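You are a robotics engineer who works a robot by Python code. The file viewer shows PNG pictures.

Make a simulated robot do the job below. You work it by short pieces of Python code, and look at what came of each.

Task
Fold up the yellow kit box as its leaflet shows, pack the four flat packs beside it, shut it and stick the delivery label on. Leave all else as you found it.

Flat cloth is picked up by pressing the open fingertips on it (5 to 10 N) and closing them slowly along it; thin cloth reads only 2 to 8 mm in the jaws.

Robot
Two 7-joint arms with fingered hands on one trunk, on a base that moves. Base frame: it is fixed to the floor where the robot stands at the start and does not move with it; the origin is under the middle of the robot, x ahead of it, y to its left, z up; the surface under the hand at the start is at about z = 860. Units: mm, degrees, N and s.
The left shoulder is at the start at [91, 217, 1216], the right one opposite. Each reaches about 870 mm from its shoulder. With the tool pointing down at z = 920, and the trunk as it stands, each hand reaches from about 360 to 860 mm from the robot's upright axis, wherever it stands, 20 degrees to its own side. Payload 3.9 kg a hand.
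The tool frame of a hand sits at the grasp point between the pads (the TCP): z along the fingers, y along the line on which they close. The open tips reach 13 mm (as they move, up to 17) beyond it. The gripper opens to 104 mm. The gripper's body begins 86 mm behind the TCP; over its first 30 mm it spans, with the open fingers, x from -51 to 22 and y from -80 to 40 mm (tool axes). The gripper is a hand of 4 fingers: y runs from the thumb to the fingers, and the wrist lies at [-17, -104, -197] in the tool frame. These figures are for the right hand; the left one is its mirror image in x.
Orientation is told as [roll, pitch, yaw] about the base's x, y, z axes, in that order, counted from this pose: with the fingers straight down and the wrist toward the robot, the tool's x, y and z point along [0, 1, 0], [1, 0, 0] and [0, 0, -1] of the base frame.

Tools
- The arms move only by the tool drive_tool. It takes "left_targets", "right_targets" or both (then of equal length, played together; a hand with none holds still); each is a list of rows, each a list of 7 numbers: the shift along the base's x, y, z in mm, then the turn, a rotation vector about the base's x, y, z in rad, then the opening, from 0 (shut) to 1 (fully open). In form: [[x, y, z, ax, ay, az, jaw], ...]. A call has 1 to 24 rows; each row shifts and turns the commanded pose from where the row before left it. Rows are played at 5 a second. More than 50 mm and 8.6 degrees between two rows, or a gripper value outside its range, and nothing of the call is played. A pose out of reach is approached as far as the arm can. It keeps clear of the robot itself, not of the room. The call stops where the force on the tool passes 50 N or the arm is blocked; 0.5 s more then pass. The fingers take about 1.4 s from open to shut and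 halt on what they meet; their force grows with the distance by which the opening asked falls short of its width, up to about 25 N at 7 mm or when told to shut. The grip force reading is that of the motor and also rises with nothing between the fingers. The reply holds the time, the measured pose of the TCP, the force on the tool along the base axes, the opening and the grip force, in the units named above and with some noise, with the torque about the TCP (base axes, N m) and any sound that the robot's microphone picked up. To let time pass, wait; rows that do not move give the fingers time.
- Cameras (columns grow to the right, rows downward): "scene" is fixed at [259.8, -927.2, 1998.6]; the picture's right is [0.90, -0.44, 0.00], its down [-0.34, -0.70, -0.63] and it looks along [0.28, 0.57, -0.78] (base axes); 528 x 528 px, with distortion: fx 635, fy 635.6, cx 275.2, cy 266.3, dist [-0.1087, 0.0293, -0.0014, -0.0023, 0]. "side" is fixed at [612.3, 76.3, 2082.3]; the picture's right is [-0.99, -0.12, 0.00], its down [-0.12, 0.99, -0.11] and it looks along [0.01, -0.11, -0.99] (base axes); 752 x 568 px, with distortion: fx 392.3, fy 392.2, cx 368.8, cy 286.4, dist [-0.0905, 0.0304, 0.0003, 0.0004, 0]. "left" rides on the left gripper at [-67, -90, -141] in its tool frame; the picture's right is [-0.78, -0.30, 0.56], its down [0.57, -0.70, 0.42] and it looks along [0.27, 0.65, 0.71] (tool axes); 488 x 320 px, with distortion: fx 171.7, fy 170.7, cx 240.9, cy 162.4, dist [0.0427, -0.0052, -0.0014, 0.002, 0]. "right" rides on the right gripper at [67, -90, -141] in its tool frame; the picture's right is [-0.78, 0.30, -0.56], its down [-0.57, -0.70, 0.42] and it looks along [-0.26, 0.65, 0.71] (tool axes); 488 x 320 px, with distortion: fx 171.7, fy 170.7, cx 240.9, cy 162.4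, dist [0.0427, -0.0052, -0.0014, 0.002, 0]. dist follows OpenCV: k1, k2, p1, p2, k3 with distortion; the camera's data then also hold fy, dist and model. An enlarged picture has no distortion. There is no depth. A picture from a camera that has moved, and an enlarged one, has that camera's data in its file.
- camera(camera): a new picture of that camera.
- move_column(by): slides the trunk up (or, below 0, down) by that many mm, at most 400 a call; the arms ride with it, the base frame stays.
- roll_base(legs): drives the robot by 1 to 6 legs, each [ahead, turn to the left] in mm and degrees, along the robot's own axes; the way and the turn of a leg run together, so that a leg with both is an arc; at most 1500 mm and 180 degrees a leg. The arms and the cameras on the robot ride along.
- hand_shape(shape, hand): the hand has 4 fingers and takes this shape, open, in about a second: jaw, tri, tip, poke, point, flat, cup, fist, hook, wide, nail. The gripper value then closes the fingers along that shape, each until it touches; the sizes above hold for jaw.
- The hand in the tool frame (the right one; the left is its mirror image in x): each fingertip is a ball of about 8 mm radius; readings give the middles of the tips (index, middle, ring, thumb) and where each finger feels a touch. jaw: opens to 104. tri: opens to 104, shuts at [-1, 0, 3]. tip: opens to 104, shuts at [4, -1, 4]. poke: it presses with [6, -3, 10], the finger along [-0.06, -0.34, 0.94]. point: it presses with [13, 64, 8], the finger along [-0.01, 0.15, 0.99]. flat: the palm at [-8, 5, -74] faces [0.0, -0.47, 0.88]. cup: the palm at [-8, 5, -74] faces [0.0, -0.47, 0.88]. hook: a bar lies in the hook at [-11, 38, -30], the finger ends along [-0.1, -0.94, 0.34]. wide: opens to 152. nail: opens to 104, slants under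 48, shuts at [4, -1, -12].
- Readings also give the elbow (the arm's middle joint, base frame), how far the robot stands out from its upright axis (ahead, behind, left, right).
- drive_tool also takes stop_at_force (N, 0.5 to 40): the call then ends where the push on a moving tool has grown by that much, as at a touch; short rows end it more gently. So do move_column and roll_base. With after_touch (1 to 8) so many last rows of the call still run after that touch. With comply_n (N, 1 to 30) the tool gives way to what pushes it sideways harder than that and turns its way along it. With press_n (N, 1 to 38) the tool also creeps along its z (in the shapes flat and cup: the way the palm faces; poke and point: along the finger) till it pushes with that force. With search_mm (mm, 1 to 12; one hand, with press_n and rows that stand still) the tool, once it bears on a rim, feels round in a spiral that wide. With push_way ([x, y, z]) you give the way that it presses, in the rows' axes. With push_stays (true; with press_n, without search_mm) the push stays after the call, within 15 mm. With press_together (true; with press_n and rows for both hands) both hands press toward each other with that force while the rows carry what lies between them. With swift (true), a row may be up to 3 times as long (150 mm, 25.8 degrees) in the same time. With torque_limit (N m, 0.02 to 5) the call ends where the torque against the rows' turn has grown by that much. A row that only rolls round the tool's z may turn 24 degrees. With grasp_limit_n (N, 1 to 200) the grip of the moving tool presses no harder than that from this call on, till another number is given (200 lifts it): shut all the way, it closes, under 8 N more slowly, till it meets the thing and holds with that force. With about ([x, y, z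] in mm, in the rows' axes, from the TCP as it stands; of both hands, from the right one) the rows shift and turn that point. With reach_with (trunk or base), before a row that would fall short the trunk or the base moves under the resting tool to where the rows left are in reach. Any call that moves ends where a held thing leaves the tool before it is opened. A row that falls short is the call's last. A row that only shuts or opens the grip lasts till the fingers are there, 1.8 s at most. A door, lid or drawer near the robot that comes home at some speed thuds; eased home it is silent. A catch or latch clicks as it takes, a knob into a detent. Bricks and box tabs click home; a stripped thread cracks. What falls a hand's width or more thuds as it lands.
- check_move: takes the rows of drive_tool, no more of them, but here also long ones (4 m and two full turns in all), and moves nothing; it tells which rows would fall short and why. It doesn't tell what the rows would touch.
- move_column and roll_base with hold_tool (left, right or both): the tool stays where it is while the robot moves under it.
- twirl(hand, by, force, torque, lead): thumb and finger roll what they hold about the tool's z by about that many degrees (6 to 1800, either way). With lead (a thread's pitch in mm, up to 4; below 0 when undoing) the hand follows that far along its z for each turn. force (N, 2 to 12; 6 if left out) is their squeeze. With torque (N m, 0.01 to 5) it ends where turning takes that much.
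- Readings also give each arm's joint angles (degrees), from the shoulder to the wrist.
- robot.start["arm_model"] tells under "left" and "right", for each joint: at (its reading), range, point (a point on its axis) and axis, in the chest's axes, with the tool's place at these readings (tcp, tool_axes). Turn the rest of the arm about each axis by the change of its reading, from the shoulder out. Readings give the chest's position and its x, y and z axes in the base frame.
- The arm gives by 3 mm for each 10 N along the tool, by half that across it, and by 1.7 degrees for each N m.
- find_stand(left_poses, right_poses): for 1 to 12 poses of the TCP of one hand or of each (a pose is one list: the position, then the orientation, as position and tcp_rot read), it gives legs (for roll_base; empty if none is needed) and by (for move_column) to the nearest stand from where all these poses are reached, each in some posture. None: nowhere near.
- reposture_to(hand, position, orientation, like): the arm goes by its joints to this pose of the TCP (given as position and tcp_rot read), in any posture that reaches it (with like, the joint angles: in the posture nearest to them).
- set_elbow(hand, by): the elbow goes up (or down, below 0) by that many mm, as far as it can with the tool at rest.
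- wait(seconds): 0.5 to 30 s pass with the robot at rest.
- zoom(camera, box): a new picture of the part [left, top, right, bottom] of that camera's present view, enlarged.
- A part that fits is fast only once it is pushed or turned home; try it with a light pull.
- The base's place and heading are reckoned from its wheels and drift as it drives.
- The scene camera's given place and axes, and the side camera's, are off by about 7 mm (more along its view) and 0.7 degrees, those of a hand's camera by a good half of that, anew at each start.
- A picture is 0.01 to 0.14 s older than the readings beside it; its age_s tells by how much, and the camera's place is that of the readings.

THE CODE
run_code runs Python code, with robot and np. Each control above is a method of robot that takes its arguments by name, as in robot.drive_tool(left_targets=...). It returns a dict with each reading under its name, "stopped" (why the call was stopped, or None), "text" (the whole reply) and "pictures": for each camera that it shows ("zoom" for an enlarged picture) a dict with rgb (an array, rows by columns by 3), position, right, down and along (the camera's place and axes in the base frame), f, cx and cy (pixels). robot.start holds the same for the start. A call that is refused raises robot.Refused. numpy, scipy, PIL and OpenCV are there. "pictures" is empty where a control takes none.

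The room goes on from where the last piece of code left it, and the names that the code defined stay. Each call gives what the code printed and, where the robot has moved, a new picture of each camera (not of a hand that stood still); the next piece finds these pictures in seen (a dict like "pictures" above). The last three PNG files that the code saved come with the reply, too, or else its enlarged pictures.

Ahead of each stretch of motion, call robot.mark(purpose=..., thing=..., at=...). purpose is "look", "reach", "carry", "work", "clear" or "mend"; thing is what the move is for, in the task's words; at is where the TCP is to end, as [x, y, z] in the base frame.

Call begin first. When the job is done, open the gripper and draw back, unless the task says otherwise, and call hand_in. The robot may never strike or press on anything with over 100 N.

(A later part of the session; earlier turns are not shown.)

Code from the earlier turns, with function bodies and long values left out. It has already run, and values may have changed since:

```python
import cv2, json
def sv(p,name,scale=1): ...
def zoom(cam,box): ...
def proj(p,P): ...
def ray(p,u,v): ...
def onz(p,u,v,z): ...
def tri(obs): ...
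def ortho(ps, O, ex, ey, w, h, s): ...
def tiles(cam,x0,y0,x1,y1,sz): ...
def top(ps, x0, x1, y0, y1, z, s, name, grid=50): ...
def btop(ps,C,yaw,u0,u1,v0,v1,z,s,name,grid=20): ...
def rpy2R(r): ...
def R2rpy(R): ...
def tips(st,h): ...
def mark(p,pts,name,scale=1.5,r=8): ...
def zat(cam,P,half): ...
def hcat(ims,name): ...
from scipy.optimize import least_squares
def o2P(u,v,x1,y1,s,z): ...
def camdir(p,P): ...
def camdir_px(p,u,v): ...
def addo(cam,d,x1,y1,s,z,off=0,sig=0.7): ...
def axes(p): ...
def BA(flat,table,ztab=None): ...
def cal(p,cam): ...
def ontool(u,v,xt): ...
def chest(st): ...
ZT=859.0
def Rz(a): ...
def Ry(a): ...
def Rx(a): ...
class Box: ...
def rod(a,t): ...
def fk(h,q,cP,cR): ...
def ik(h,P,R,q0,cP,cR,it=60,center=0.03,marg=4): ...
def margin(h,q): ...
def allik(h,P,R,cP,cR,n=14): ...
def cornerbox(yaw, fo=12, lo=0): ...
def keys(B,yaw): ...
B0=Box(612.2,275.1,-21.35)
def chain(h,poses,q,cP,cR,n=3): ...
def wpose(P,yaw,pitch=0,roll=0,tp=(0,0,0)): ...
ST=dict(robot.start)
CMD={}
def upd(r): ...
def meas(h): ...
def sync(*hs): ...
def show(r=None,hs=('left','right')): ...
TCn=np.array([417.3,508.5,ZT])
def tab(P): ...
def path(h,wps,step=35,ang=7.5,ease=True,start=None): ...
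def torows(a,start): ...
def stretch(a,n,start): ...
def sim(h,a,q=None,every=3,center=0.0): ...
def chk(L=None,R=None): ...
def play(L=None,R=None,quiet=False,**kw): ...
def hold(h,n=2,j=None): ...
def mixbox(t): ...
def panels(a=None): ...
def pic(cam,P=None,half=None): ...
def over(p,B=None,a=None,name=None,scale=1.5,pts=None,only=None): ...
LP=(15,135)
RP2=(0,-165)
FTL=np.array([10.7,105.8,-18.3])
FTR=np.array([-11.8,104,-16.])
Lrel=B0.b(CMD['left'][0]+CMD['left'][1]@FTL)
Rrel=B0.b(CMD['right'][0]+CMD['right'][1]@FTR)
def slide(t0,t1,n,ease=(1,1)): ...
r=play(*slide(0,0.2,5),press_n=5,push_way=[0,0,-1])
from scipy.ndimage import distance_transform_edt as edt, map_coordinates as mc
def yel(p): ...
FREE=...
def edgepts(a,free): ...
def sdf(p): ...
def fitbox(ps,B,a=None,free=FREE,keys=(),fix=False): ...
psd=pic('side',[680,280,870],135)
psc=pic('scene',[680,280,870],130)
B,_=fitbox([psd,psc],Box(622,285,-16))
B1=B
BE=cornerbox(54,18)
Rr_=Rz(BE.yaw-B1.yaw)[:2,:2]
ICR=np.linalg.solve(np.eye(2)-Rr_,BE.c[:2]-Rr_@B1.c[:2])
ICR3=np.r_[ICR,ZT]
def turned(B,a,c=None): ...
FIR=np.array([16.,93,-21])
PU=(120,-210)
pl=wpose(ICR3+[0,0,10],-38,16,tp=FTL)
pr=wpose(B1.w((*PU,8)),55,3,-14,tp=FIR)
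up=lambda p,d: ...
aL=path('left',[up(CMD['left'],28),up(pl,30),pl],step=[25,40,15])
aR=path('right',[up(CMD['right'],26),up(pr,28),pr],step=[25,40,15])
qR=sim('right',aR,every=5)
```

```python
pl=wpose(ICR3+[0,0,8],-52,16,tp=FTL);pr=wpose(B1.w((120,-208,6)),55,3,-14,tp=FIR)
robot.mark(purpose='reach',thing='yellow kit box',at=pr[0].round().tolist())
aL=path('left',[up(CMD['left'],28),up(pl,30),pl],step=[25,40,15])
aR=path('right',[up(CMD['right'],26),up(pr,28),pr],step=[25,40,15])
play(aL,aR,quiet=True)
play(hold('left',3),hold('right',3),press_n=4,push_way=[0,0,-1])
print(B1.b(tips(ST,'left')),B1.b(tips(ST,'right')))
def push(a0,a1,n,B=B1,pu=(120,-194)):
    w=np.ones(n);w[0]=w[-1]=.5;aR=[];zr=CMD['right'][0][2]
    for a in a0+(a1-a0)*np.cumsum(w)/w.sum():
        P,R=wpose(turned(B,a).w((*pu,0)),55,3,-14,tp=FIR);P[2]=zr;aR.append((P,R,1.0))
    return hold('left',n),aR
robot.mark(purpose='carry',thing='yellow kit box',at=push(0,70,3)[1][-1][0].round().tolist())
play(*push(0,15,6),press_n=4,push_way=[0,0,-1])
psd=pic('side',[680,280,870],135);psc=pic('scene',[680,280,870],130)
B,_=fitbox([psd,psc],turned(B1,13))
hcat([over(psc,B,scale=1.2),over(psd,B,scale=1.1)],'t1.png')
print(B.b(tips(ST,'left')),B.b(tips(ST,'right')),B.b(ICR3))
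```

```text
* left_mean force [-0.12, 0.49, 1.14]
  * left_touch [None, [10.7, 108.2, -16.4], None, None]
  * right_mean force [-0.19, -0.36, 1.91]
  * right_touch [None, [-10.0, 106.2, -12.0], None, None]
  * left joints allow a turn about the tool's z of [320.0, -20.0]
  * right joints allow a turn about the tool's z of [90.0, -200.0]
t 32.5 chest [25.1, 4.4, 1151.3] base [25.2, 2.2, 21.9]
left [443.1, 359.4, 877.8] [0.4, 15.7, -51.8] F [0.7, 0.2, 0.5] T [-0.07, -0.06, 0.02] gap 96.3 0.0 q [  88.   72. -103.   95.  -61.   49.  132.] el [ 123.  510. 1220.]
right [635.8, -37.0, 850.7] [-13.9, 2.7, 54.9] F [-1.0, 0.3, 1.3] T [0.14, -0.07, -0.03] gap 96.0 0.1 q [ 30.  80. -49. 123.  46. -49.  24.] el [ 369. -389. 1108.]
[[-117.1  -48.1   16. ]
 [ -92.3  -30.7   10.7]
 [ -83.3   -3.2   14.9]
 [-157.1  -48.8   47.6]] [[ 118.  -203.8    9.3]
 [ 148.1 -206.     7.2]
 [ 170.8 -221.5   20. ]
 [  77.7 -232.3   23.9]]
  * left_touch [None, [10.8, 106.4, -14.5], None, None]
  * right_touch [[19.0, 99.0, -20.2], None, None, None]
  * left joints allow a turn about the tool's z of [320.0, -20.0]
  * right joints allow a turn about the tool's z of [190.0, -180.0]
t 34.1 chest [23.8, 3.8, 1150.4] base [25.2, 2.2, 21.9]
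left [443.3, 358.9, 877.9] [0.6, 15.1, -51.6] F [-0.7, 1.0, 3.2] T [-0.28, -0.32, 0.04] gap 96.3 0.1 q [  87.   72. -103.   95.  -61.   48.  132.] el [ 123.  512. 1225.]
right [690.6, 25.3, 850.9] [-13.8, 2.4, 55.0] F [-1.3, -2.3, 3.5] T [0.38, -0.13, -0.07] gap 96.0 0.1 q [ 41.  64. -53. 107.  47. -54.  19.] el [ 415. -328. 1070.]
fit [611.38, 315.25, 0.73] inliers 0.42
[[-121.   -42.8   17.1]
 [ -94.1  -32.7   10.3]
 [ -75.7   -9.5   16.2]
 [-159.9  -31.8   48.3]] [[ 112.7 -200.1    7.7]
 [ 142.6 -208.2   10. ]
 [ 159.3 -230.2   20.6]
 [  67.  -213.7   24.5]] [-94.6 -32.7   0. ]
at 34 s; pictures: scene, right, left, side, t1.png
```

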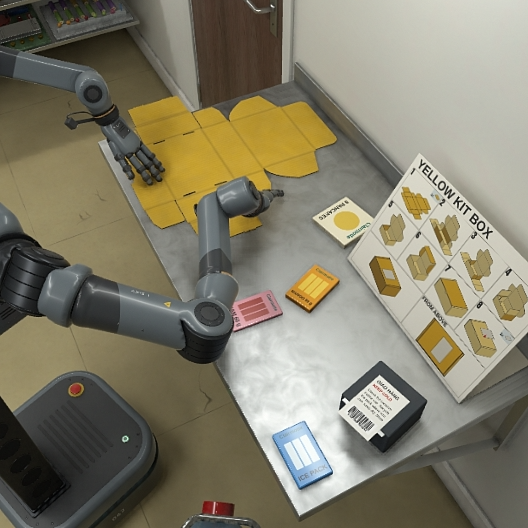

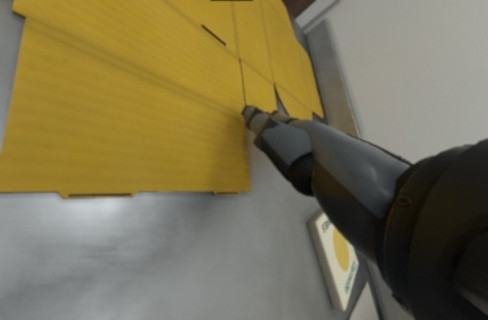

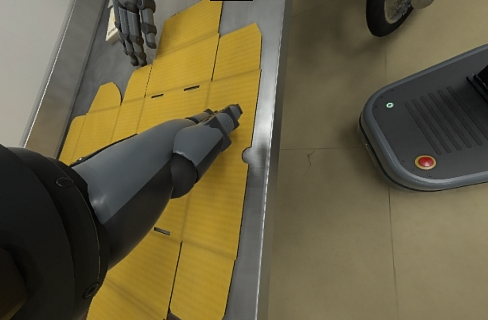

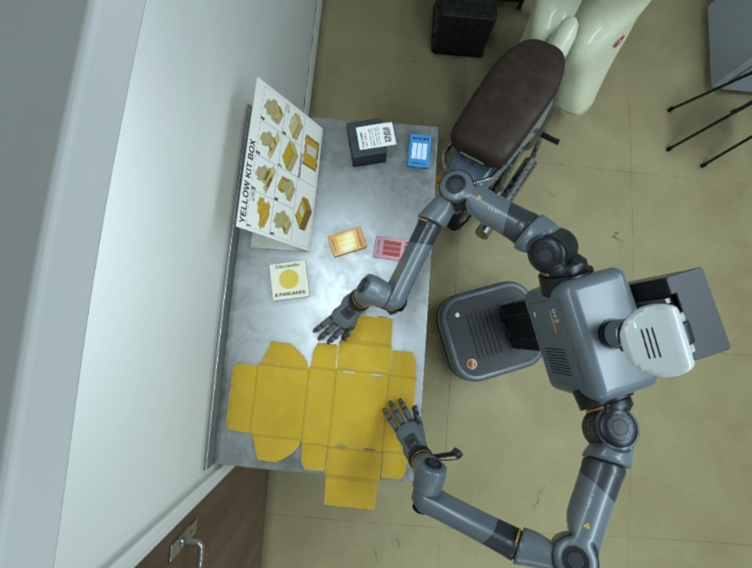

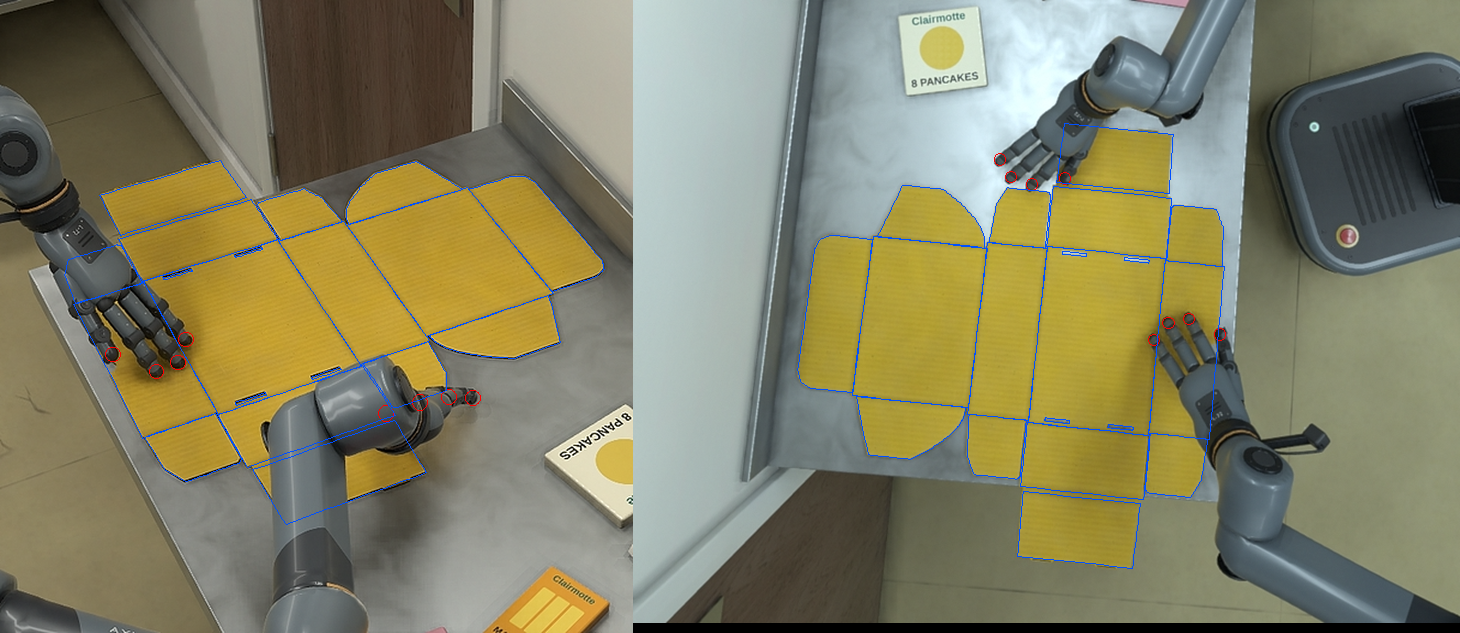

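```python
play(*push(15,52,12),press_n=4,push_way=[0,0,-1])
psd=pic('side',[600,400,870],135);psc=pic('scene',[600,400,870],130)
B,_=fitbox([psd,psc],turned(B1,53))
hcat([over(psc,B,scale=1.2),over(psd,B,scale=1.1)],'t1.png')
print(B.b(tips(ST,'left')),B.b(tips(ST,'right')),B.b(ICR3))
```

```text
* left_touch [None, [11.0, 105.4, -11.0], None, None]
  * right_touch [[21.1, 99.7, -22.2], None, None, None]
  * left joints allow a turn about the tool's z of [320.0, -20.0]
  * right joints allow a turn about the tool's z of [90.0, -40.0]
t 37.0 chest [23.7, 3.7, 1150.4] base [25.2, 2.2, 21.9]
left [444.0, 358.4, 879.6] [0.6, 14.9, -51.6] F [0.4, 1.1, 5.2] T [-0.39, -0.39, 0.08] gap 96.3 0.0 q [  87.   73. -103.   95.  -61.   48.  132.] el [ 120.  509. 1220.]
right [750.6, 186.6, 849.8] [-13.9, 2.4, 54.9] F [0.6, -1.6, 4.0] T [0.4, -0.16, -0.06] gap 96.0 0.0 q [ 61.  33. -59.  71.  47. -56.  15.] el [ 458. -159. 1057.]
fit [572.6, 370.19, 35.77] inliers 0.29
[[-124.   -33.6   19.1]
 [ -95.2  -38.8   10.6]
 [ -67.8  -32.4   18.3]
 [-149.5   -2.2   50.2]] [[ 120.4 -200.5    6.8]
 [ 140.6 -223.7    7.4]
 [ 140.5 -251.5   19.6]
 [  74.6 -184.9   23.3]] [-96.9 -39.7   0. ]
at 37 s; pictures: scene, right, side, t1.png
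```

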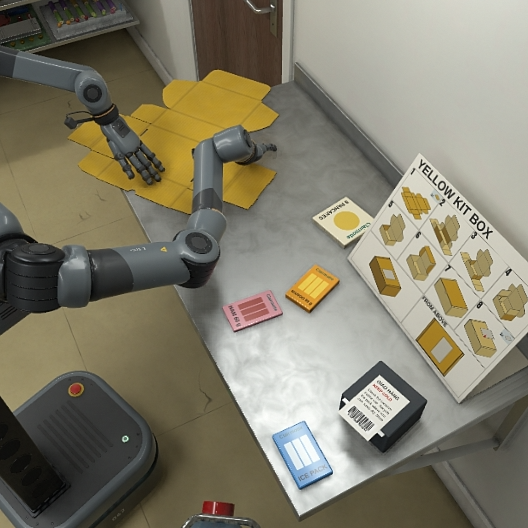

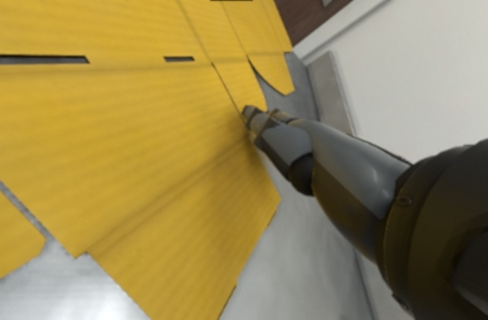

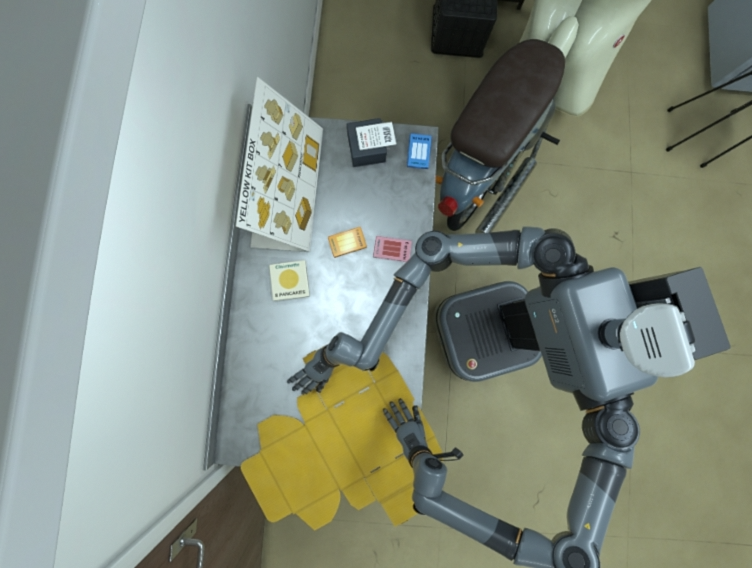

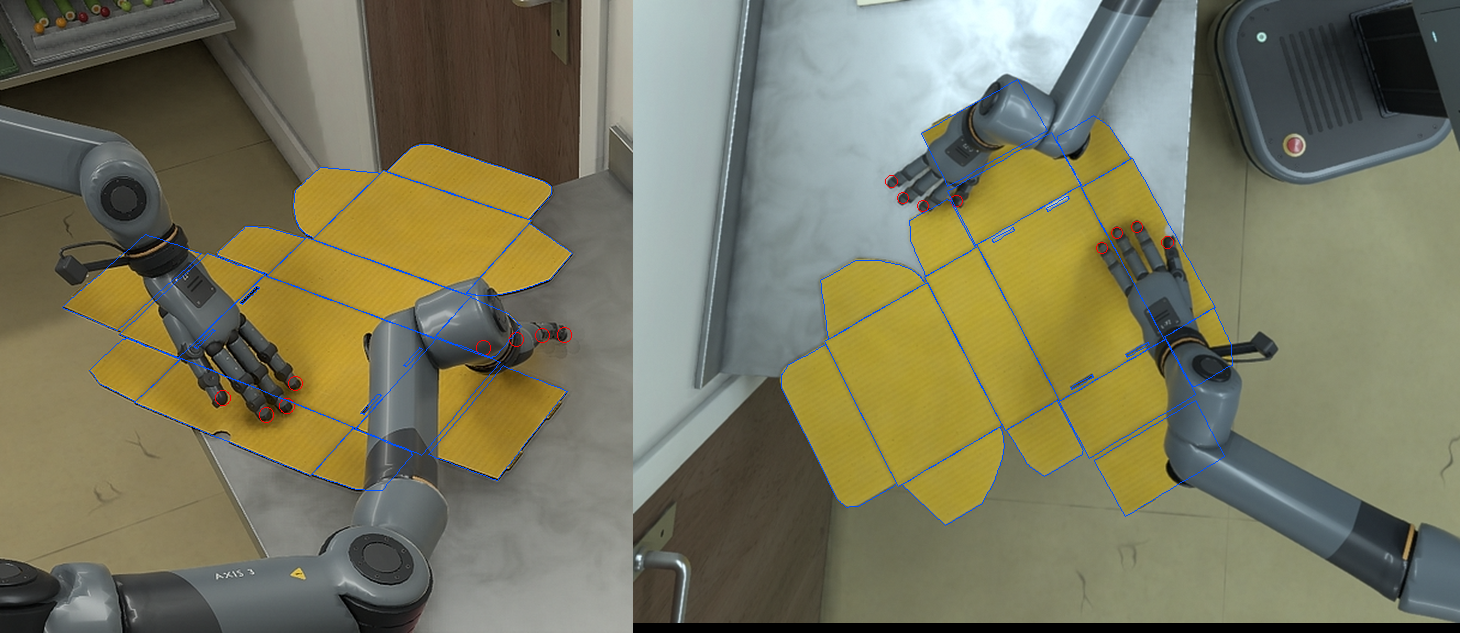

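```python
play(*push(52,69.5,6),press_n=4,push_way=[0,0,-1])
psd=pic('side',[550,400,870],135);psc=pic('scene',[550,400,870],130)
B,_=fitbox([psd,psc],Box(543,383,53))
hcat([over(psc,B,scale=1.2),over(psd,B,scale=1.1)],'t1.png')
print(B.b(tips(ST,'left')),B.b(tips(ST,'right')),B.b(ICR3),B.b(TCn))
```

```text
dev left [ 1.9 -0.7 -2.5] 1.0
  * left_touch [None, [11.4, 109.7, -15.9], None, None]
  * right_touch [[19.2, 96.0, -19.8], None, None, None]
  * left joints allow a turn about the tool's z of [130.0, -20.0]
  * right joints allow a turn about the tool's z of [60.0, -20.0]
t 38.7 chest [24.0, 3.5, 1150.4] base [25.2, 2.2, 21.9]
left [445.7, 357.7, 875.6] [0.6, 15.2, -51.8] F [-0.3, -0.9, 4.2] T [-0.39, -0.38, -0.02] gap 96.3 0.0 q [  87.   72. -103.   95.  -61.   48.  132.] el [ 126.  511. 1220.]
right [738.0, 266.4, 850.3] [-13.8, 2.4, 54.6] F [1.7, -2.7, 5.0] T [0.37, -0.12, -0.24] gap 96.0 0.0 q [ 68.  19. -62.  54.  46. -54.  15.] el [ 445.  -73. 1065.]
fit [545.99, 393.78, 50.07] inliers 0.34
[[-129.3  -39.1   14.6]
 [-104.2  -56.2    9.2]
 [ -74.5  -52.    13.7]
 [-146.1   -2.4   45.9]] [[ 119.3 -200.5    6.6]
 [ 132.4 -226.2    8.4]
 [ 126.  -253.6   20. ]
 [  79.  -172.5   23.9]] [-104.7  -50.1    0. ] [  5.4 172.3   0. ]
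at 39 s; pictures: scene, right, left, side, t1.png
```

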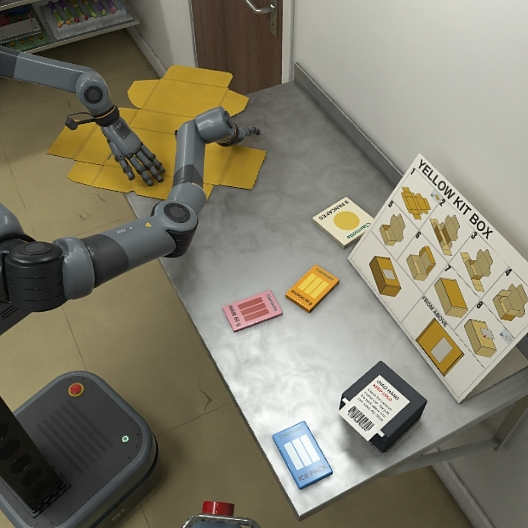

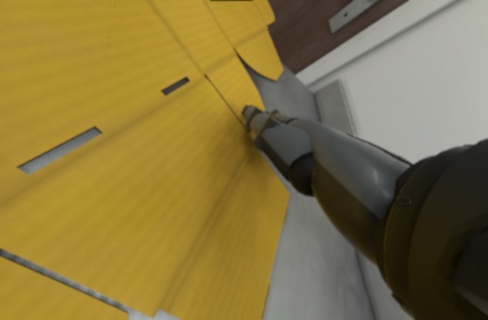

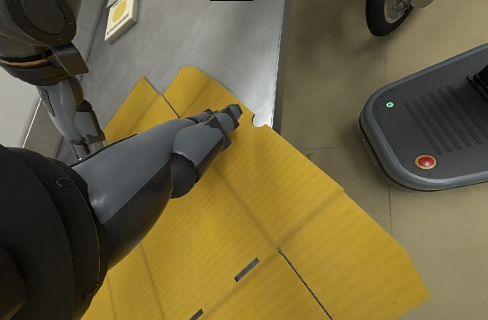

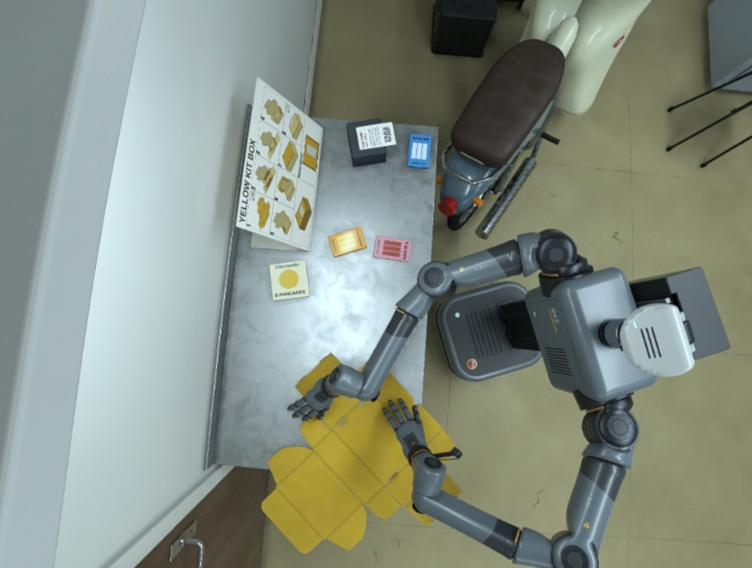

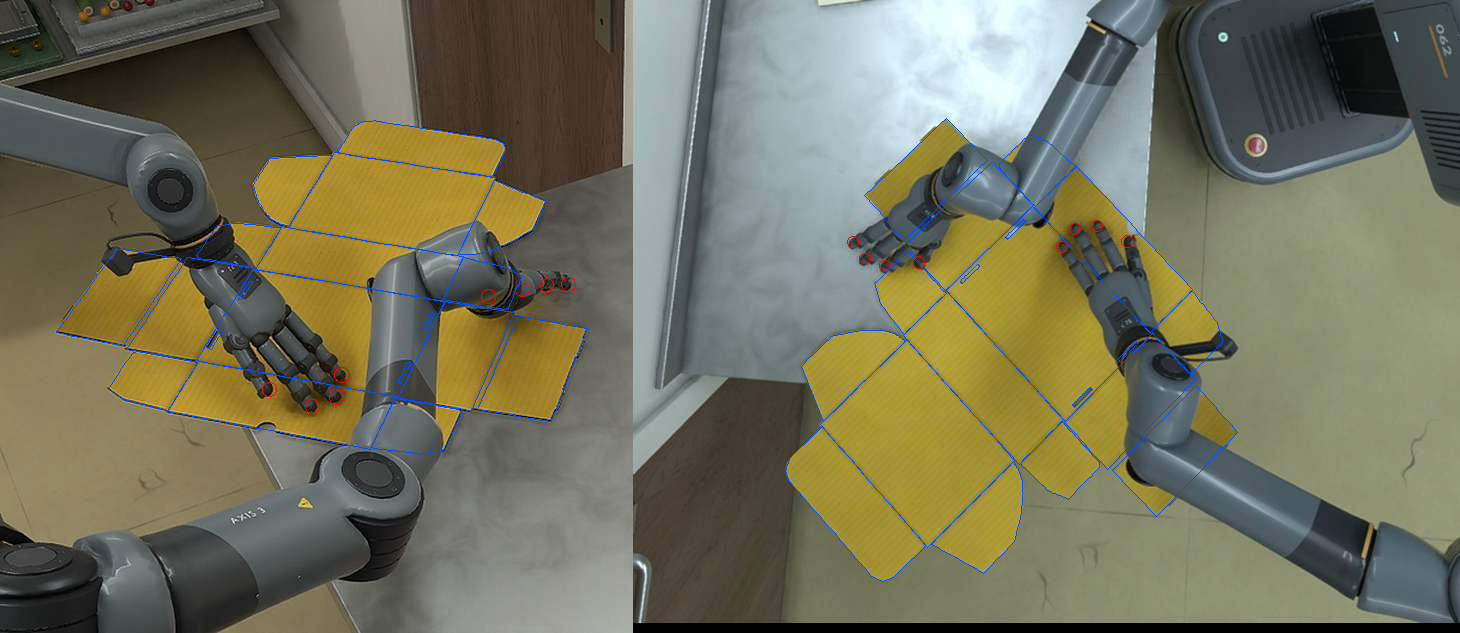

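```python
B=Box(546.0,393.8,50.07)
FRL=np.array([39.5,96.5,-22.8]);FIL=np.array([-15.8,95.8,-24.0])
def fw(th,r=58,o=9.5,v=85,yaw=-75,pitch=-27):
    t=np.radians(th);return B.pose((-82-r*np.cos(t)-o*np.sin(t),v,1.5+r*np.sin(t)-o*np.cos(t)),yaw,pitch,tp=FRL)
HD=B.pose((45,-40,8),20,27,tp=FTR)
aR=path('right',[up(CMD['right'],30),up(HD,32),HD],step=[22,32,14])
aL=path('left',[up(CMD['left'],35),B.pose((-175,70,55),-85,-10,tp=FRL),B.pose((-195,95,0),-75,-25,tp=FRL),B.pose((-180,90,-24),-75,-27,tp=FRL),B.pose((-140,85,-18),-75,-27,tp=FRL)],step=[30,42,35,25,20])
print(len(aL),len(aR))
qR=sim('right',aR,every=4);qL=sim('left',aL,every=2)
sim('left',[(*fw(t),1) for t in range(0,121,20)],qL,1)
chk(L=aL)
```

```text
14 11
  r 0 [738. 267. 862.] [ 69.  19. -61.  54.  47. -56.  14.] e 0 el [ 448.  -74. 1072.] wr [ 658.  208. 1062.]
  r 4 [650. 290. 916.] [ 75.  17. -58.  62.  59. -76.  12.] e 0 el [ 449.  -55. 1100.] wr [ 617.  252. 1133.]
  r 8 [560. 313. 927.] [ 79.  10. -56.  58.  68. -88.  11.] e 0 el [ 432.  -17. 1111.] wr [ 575.  303. 1149.]
  r 10 [560. 313. 900.] [ 77.   9. -58.  57.  67. -85.  10.] e 0 el [ 429.  -17. 1100.] wr [ 575.  303. 1122.]
  l 0 [446. 358. 893.] [  89.   72. -102.   94.  -61.   51.  132.] e 0 el [ 124.  507. 1225.] wr [ 430.  405. 1111.]
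  l 2 [425. 355. 907.] [  87.   81. -101.  103.  -59.   45.  133.] e 0 el [  81.  518. 1230.] wr [ 389.  416. 1119.]
  l 4 [339. 339. 893.] [  78.  102. -103.  124.  -57.   29.  128.] e 0 el [ -28.  517. 1234.] wr [ 267.  420. 1089.]
  l 6 [280. 322. 871.] [  73.  116. -122.  141.  -20.    9.   76.] e 0 el [-101.  490. 1242.] wr [ 173.  415. 1044.]
  l 7 [269. 313. 845.] [  89.  118. -145.  142.    1.    9.   50.] e 37 el [-114.  485. 1232.] wr [ 154.  427. 1018.]
  l 8 [262. 304. 814.] [  84.  102. -145.  142.   83.   24.  -28.] e 49 el [ -40.  516. 1226.] wr [130. 427. 930.]
  l 9 [262. 303. 789.] [  80.   96. -145.  142.   94.   34.  -39.] e 22 el [ -12.  524. 1215.] wr [112. 406. 906.]
  l 10 [275. 309. 771.] [  79.   92. -143.  141.   99.   37.  -42.] e 0 el [   4.  526. 1209.] wr [117. 401. 899.]
  l 12 [299. 329. 774.] [  81.   91. -142.  138.   98.   35.  -36.] e 0 el [  10.  526. 1212.] wr [140. 421. 901.]
  l 13 [306. 337. 777.] [  82.   92. -141.  137.   97.   34.  -34.] e 0 el [   9.  526. 1214.] wr [148. 429. 905.]
  l 0 [306. 337. 787.] [  84.   94. -142.  138.   96.   32.  -34.] e 0 el [  -2.  524. 1220.] wr [148. 429. 915.]
  l 1 [306. 337. 807.] [  87.  100. -143.  141.   95.   27.  -33.] e 0 el [ -27.  518. 1228.] wr [148. 429. 935.]
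  l 2 [311. 343. 826.] [  92.  104. -145.  142.   91.   23.  -29.] e 3 el [ -46.  513. 1234.] wr [153. 437. 953.]
  l 3 [319. 353. 842.] [  95.  107. -145.  142.   86.   19.  -23.] e 2 el [ -61.  508. 1236.] wr [162. 447. 968.]
  l 4 [330. 367. 852.] [  96.  108. -144.  141.   81.   17.  -16.] e 0 el [ -65.  506. 1236.] wr [172. 459. 980.]
  l 5 [343. 382. 855.] [  96.  107. -143.  137.   76.   18.   -9.] e 0 el [ -56.  509. 1237.] wr [185. 474. 983.]
  l 6 [356. 397. 851.] [  96.  103. -143.  133.   74.   21.   -5.] e 0 el [ -39.  513. 1239.] wr [198. 490. 979.]
every row is in reach
left fingertips at the last pose, as now bent (base frame): [[363.0, 292.0, 840.0], [387.0, 312.0, 844.0], [389.0, 342.0, 840.0], [313.0, 289.0, 842.0]]
at 39 s; pictures: scene, side
```

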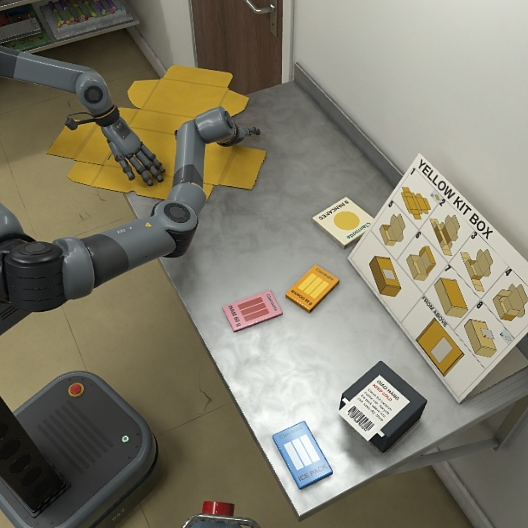

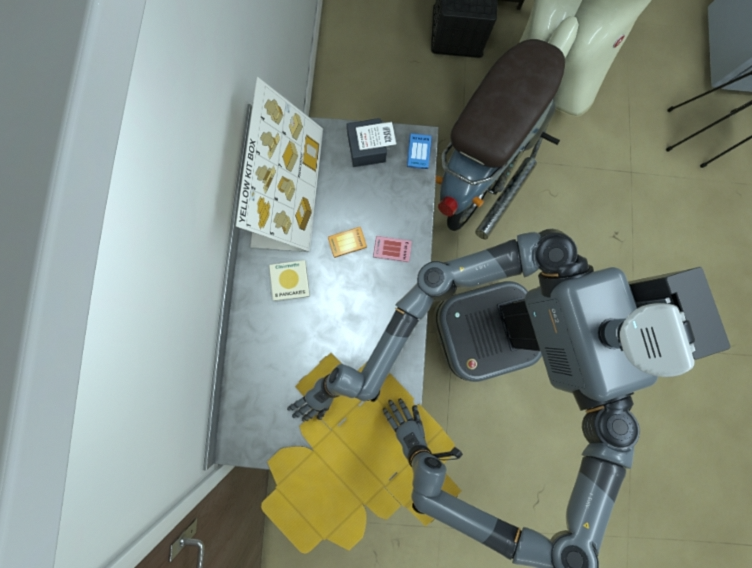

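```python
def elbowq(h,q,dz):
    q=np.array(q,float);cP,cR=chest(ST);P,R,pts,axs=fk(h,q,cP,cR);z0=pts[3][2]
    for i in range(200):
        p,r,pts,axs=fk(h,q,cP,cR)
        if (pts[3][2]-z0-dz)*np.sign(dz)>0:break
        J=np.vstack([np.cross(axs,p-pts).T/300,axs.T]);n=np.linalg.svd(J)[2][-1]
        gz=sum(np.cross(axs[k],pts[3]-pts[k])[2]*n[k] for k in range(3))
        q,e,pts=ik(h,P,R,q+n*np.sign(gz*dz)*2,cP,cR,center=0,it=10)
    return q
def fw(th,r=58,o=9.5,v=88,yaw=-84,pitch=-27):
    t=np.radians(th);return B.pose((-82-r*np.cos(t)-o*np.sin(t),v,1.5+r*np.sin(t)-o*np.cos(t)),yaw,pitch,tp=FRL)
aL=path('left',[up(CMD['left'],35),B.pose((-160,100,50),-90,-12,tp=FRL),B.pose((-183,115,5),-88,-26,tp=FRL),B.pose((-178,105,-22),-86,-28,tp=FRL),B.pose((-140,88,-18),-84,-27,tp=FRL)],step=[30,42,35,25,20])
for dz in (-1,-150):
    q0=elbowq('left',ST['left_joint angles'],dz);print(dz,q0)
    qL=sim('left',aL,q0,every=2)
    sim('left',[(*fw(t),1) for t in range(0,121,20)],qL,2)
```

```text
-1 [  85.8   72.3 -101.3   94.7  -62.    48.4  132. ]
  l 0 [446. 358. 893.] [  88.   72. -101.   94.  -61.   51.  133.] e 0 el [ 123.  508. 1222.] wr [ 430.  405. 1110.]
  l 2 [427. 359. 907.] [ 85.  80. -99. 101. -59.  47. 131.] e 0 el [  82.  519. 1225.] wr [ 393.  421. 1119.]
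  l 4 [341. 361. 892.] [ 73. 102. -99. 121. -50.  32. 116.] e 0 el [ -30.  518. 1229.] wr [ 275.  447. 1087.]
  l 6 [273. 363. 867.] [  63.  117. -110.  134.  -14.   21.   67.] e 0 el [-100.  489. 1247.] wr [ 175.  467. 1039.]
  l 8 [257. 347. 814.] [  70.  111. -133.  136.   34.   24.   10.] e 0 el [ -83.  502. 1230.] wr [131. 468. 954.]
  l 10 [267. 336. 772.] [  67.   98. -134.  132.   60.   32.  -13.] e 0 el [ -32.  522. 1204.] wr [128. 459. 897.]
  l 12 [294. 346. 774.] [  69.   96. -131.  131.   65.   30.  -13.] e 0 el [ -20.  525. 1202.] wr [152. 463. 901.]
  l 13 [304. 352. 777.] [  70.   96. -130.  130.   66.   29.  -11.] e 0 el [ -17.  525. 1203.] wr [162. 468. 905.]
  l 0 [304. 352. 787.] [  71.   98. -131.  132.   64.   28.  -10.] e 0 el [ -24.  523. 1208.] wr [162. 468. 915.]
  l 2 [309. 358. 826.] [  76.  105. -132.  135.   53.   24.    2.] e 0 el [ -54.  513. 1225.] wr [167. 474. 954.]
  l 4 [329. 382. 852.] [  80.  107. -131.  131.   41.   25.   18.] e 0 el [ -59.  510. 1230.] wr [187. 498. 980.]
  l 6 [354. 413. 851.] [  81.  102. -130.  123.   39.   29.   24.] e 0 el [ -36.  517. 1226.] wr [213. 528. 979.]
-150 [ 43.   59.6 -40.5  92.4 -94.5  76.6 138.4]
  l 0 [446. 358. 893.] [ 45.  59. -40.  92. -94.  79. 139.] e 0 el [ 105.  505. 1073.] wr [ 430.  405. 1110.]
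  l 2 [427. 359. 907.] [ 38.  65. -35.  98. -89.  74. 140.] e 0 el [  67.  515. 1075.] wr [ 393.  421. 1119.]
  l 4 [341. 361. 892.] [  5.  82. -17. 115. -75.  54. 132.] e 0 el [ -60.  516. 1106.] wr [ 275.  447. 1087.]
  l 6 [273. 363. 867.] [-36.  78.   8. 122. -63.  43. 111.] e 0 el [-161.  472. 1108.] wr [ 175.  467. 1039.]
  l 8 [257. 347. 814.] [-39.  60.   1. 118. -60.  44.  91.] e 0 el [-197.  415. 1038.] wr [131. 468. 954.]
  l 10 [267. 336. 772.] [-36.  51.  -5. 112. -60.  43.  82.] e 0 el [-193.  387.  997.] wr [128. 459. 897.]
  l 12 [294. 346. 774.] [-30.  52.  -8. 110. -61.  40.  87.] e 0 el [-173.  402.  990.] wr [152. 463. 901.]
  l 13 [304. 352. 777.] [-28.  53.  -8. 109. -61.  40.  88.] e 0 el [-165.  409.  989.] wr [162. 468. 905.]
  l 0 [304. 352. 787.] [-29.  54.  -7. 110. -61.  40.  90.] e 0 el [-167.  412.  994.] wr [162. 468. 915.]
  l 2 [309. 358. 826.] [-29.  59.  -3. 114. -60.  40.  95.] e 0 el [-168.  427. 1014.] wr [167. 474. 954.]
  l 4 [329. 382. 852.] [-25.  62.  -2. 112. -58.  42.  99.] e 0 el [-150.  445. 1021.] wr [187. 498. 980.]
  l 6 [354. 413. 851.] [-17.  62.  -4. 104. -56.  45.  98.] e 0 el [-122.  459. 1013.] wr [213. 528. 979.]
at 39 s; pictures: none, as the robot has not moved
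```

```python
robot.mark(purpose='reach',thing='front wall of the kit box',at=aL[-1][0].round().tolist())
r=upd(robot.set_elbow(hand='left',by=-120));show(r,('left',));sync('left')
aL=path('left',[up(CMD['left'],35),B.pose((-160,100,50),-90,-12,tp=FRL),B.pose((-184,115,5),-88,-26,tp=FRL),B.pose((-180,105,-23),-86,-28,tp=FRL),B.pose((-140,88,-20),-84,-27,tp=FRL)],step=[30,42,35,25,20])
aR=path('right',[up(CMD['right'],30),up(HD,32),HD],step=[22,32,14])
r=play(aL,aR)
if not r['stopped']:
    robot.mark(purpose='work',thing='base of the kit box',at=HD[0].round().tolist())
    play(None,hold('right',6),press_n=8,push_way=[0,0,-1],push_stays=True)
print(B.b(tips(ST,'left')),B.b(tips(ST,'right')))
hcat([over(pic('scene',[500,380,870],90),B,scale=1.2),over(pic('left'),B,scale=1.8)],'t1.png')
```

```text
* left_touch [None, [10.5, 108.4, -17.1], None, None]
  * right_touch [[18.9, 95.8, -19.0], None, None, None]
t 40.4 chest [23.9, 5.2, 1154.0] base [25.2, 2.2, 21.9]
left [442.1, 359.1, 875.4] [0.5, 15.2, -51.7] F [0.3, 0.2, 4.1] T [-0.31, -0.33, 0.04] gap 96.3 0.2 q [ 50.  65. -52.  93. -88.  70. 138.] el [ 101.  516. 1104.]
  * left_touch [None, None, [37.4, 33.8, -86.0], None]
  * right_touch [None, [-10.9, 108.8, -13.4], None, None]
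  * left joints allow a turn about the tool's z of [250.0, 0.0]
  * right joints allow a turn about the tool's z of [70.0, -20.0]
t 43.9 chest [25.1, 4.4, 1152.1] base [25.2, 2.2, 21.9]
left [305.3, 351.9, 772.4] [0.1, -26.0, -34.3] F [0.1, -0.6, -0.8] T [-0.04, -0.03, 0.0] gap 96.3 0.1 q [ 21.  97. -78. 129.  51.  20.  -0.] el [ -61.  520. 1168.]
right [560.1, 313.0, 899.9] [0.2, 26.7, 69.9] F [0.9, 0.1, 1.5] T [0.13, -0.08, -0.08] gap 95.9 0.1 q [ 76.   9. -57.  59.  66. -86.  10.] el [ 433.  -18. 1096.]
  dev right [-0.  -0.7 -3.9] 1.5
  * left_mean force [0.1, 0.14, -0.34]
  * right_mean force [0.18, -1.15, 5.77]
  * right_still pressing with 8
  * right_touch [None, [-10.8, 108.0, -15.3], None, None]
  * right joints allow a turn about the tool's z of [70.0, -20.0]
t 45.6 chest [22.7, 3.9, 1152.8] base [25.2, 2.2, 21.9]
right [560.4, 312.0, 896.1] [0.1, 25.5, 70.0] F [0.0, -2.2, 7.3] T [0.67, -0.35, -0.04] gap 95.9 0.0 q [ 75.  10. -57.  60.  65. -85.  11.] el [ 432.  -22. 1092.]
[[-196.    81.3  -22.7]
 [-167.5   72.3  -23.5]
 [-140.4   86.   -21.7]
 [-224.2  123.9  -20.4]] [[ 31.2 -16.   17.3]
 [ 47.9 -38.1   9.2]
 [ 51.9 -67.3  17.1]
 [ -1.3   0.2  54.8]]
at 46 s; pictures: scene, right, left, side, t1.png
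```

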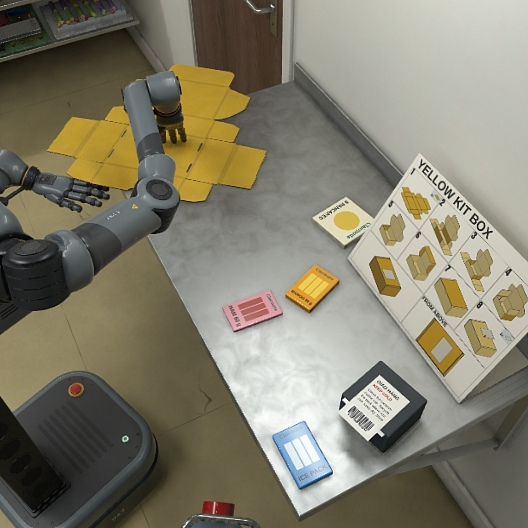

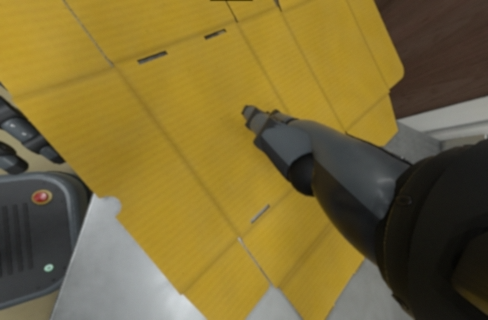

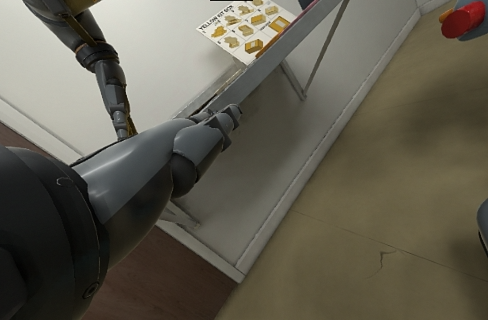

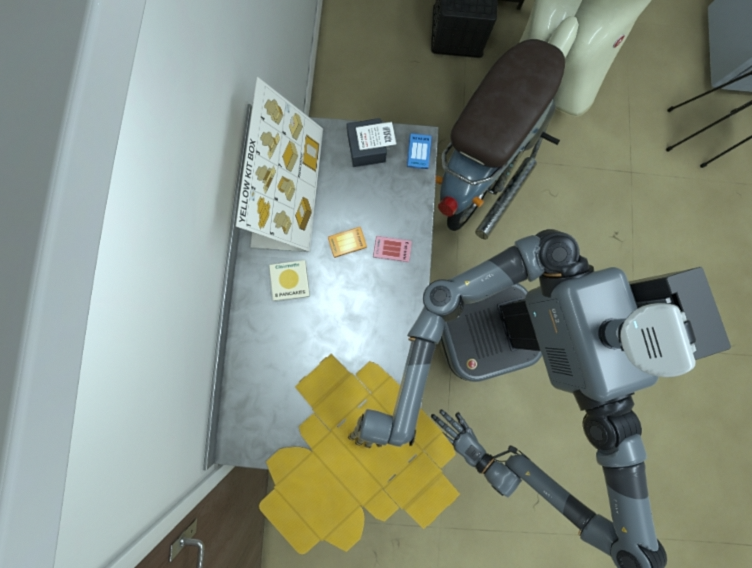

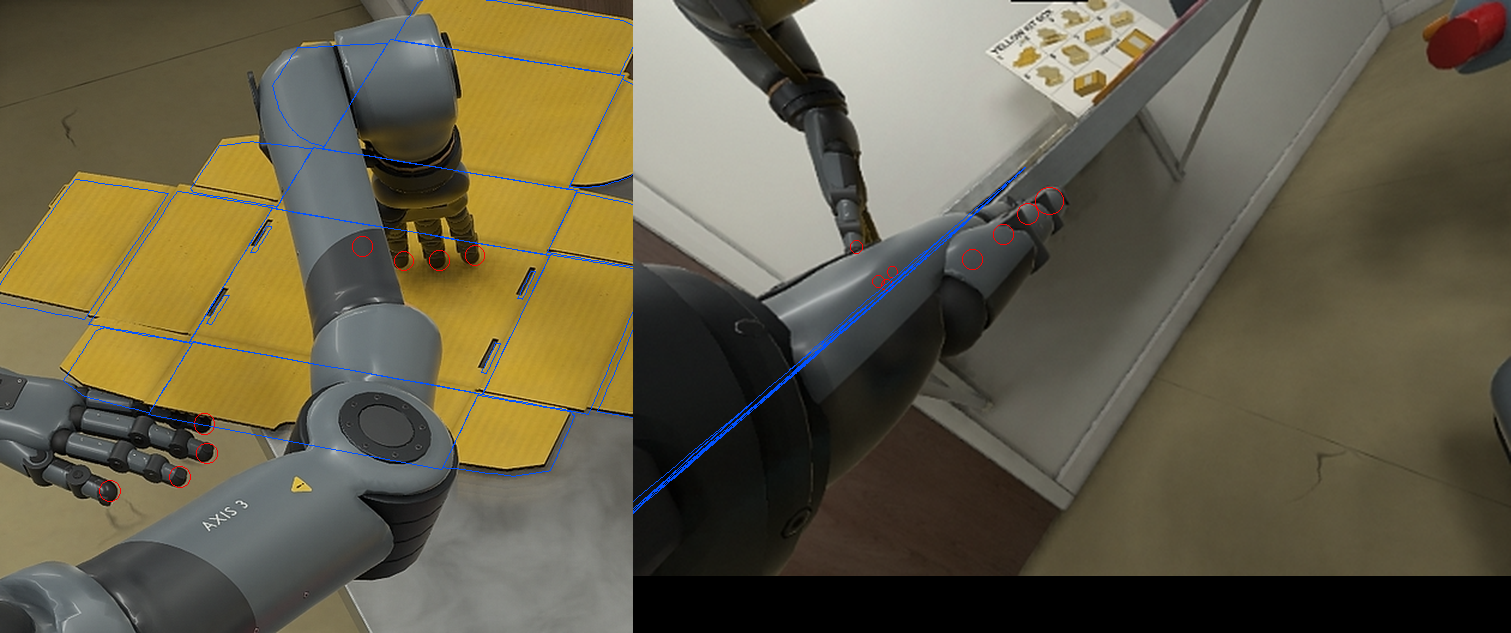

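```python
psd=pic('side',[550,400,870],135);psc=pic('scene',[550,400,870],130)
B,a=fitbox([psd,psc],B,{'efl':2,'f':0},keys=('efl','f'))
def fw(th,r=58,o=9.5,v=88,yaw=-76,pitch=-37):
    t=np.radians(th);return B.pose((-82-r*np.cos(t)-o*np.sin(t),v,1.5+r*np.sin(t)-o*np.cos(t)),yaw,pitch+10*min(1,max(th,0)/90),tp=FRL)
aL=path('left',[fw(t) for t in (-6,10,25,40,55,70,85,100,108)],step=11,ang=4)
print(len(aL));sim('left',aL,every=4);
```

```text
fit [548.08, 399.45, 49.18, 2.59, 1.0] inliers 0.41
16
  l 0 [308. 351. 772.] [ 19.  96. -76. 129.  55.  23.  -4.] e 0 el [ -64.  520. 1160.] wr [160. 465. 894.]
  l 4 [314. 344. 782.] [ 13.  94. -72. 130.  68.  29. -16.] e 0 el [ -71.  518. 1151.] wr [143. 450. 879.]
  l 8 [316. 354. 823.] [ 15. 103. -68. 137.  73.  24. -14.] e 0 el [ -75.  513. 1198.] wr [151. 456. 934.]
  l 12 [332. 380. 852.] [ 19. 108. -66. 137.  67.  19.  -1.] e 0 el [ -76.  508. 1222.] wr [175. 478. 976.]
  l 15 [348. 401. 854.] [ 21. 106. -66. 132.  56.  18.  11.] e 0 el [ -72.  512. 1213.] wr [193. 498. 982.]
at 46 s; pictures: 183_zoom.png, 185_zoom.png
```

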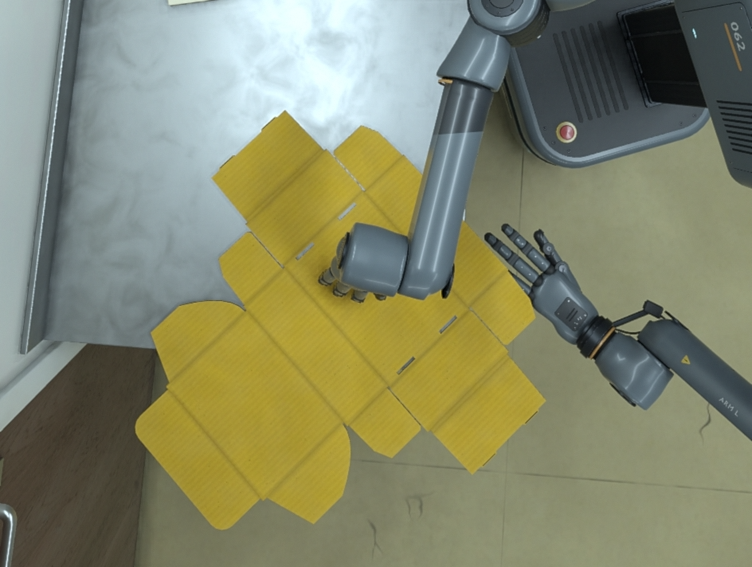

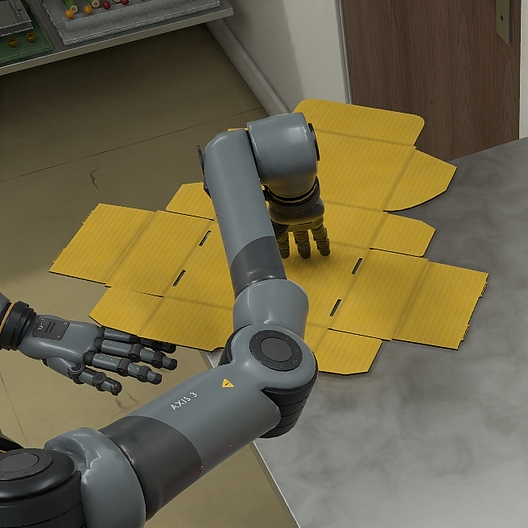

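```python
robot.mark(purpose='work',thing='front wall of the kit box',at=fw(108)[0].round().tolist())
aL=path('left',[fw(t) for t in (-6,10,25,40,55)],step=11,ang=4)
r=play(aL+[aL[-1]]*2)
print(B.b(tips(ST,'left')))
psd=pic('side',[500,400,870],100);psc=pic('scene',[500,400,870],90)
B,a=fitbox([psd,psc],B,{'efl':0,'f':52},keys=('efl','f'))
hcat([over(psc,B,a,scale=1.2),over(psd,B,a,scale=1.1)],'t1.png')
```

```text
* left_mean force [-1.97, -0.62, -2.58]
  * left_touch [None, None, [39.1, 68.6, -57.6], None]
  * right_mean force [1.44, -0.2, 9.7]
  * right_still pressing with 8
  * right_touch [None, [-11.5, 107.6, -15.7], None, None]
  * left joints allow a turn about the tool's z of [0.0, 0.0]
t 48.7 chest [23.9, 5.5, 1153.8] base [25.2, 2.2, 21.9]
left [320.7, 362.5, 831.8] [0.0, -30.0, -26.9] F [-1.6, -1.0, -2.4] T [0.01, -0.02, 0.0] gap 96.3 0.1 q [ 18. 105. -69. 138.  74.  22. -12.] el [ -73.  512. 1210.]
[[-176.2   75.2   41.5]
 [-146.6   70.3   41.4]
 [-121.7   86.8   41.2]
 [-210.1  113.3   40.7]]
fit [548.0, 404.27, 47.61, 65.65, -175.9] inliers 0.26
at 49 s; pictures: scene, right, left, side, t1.png
```

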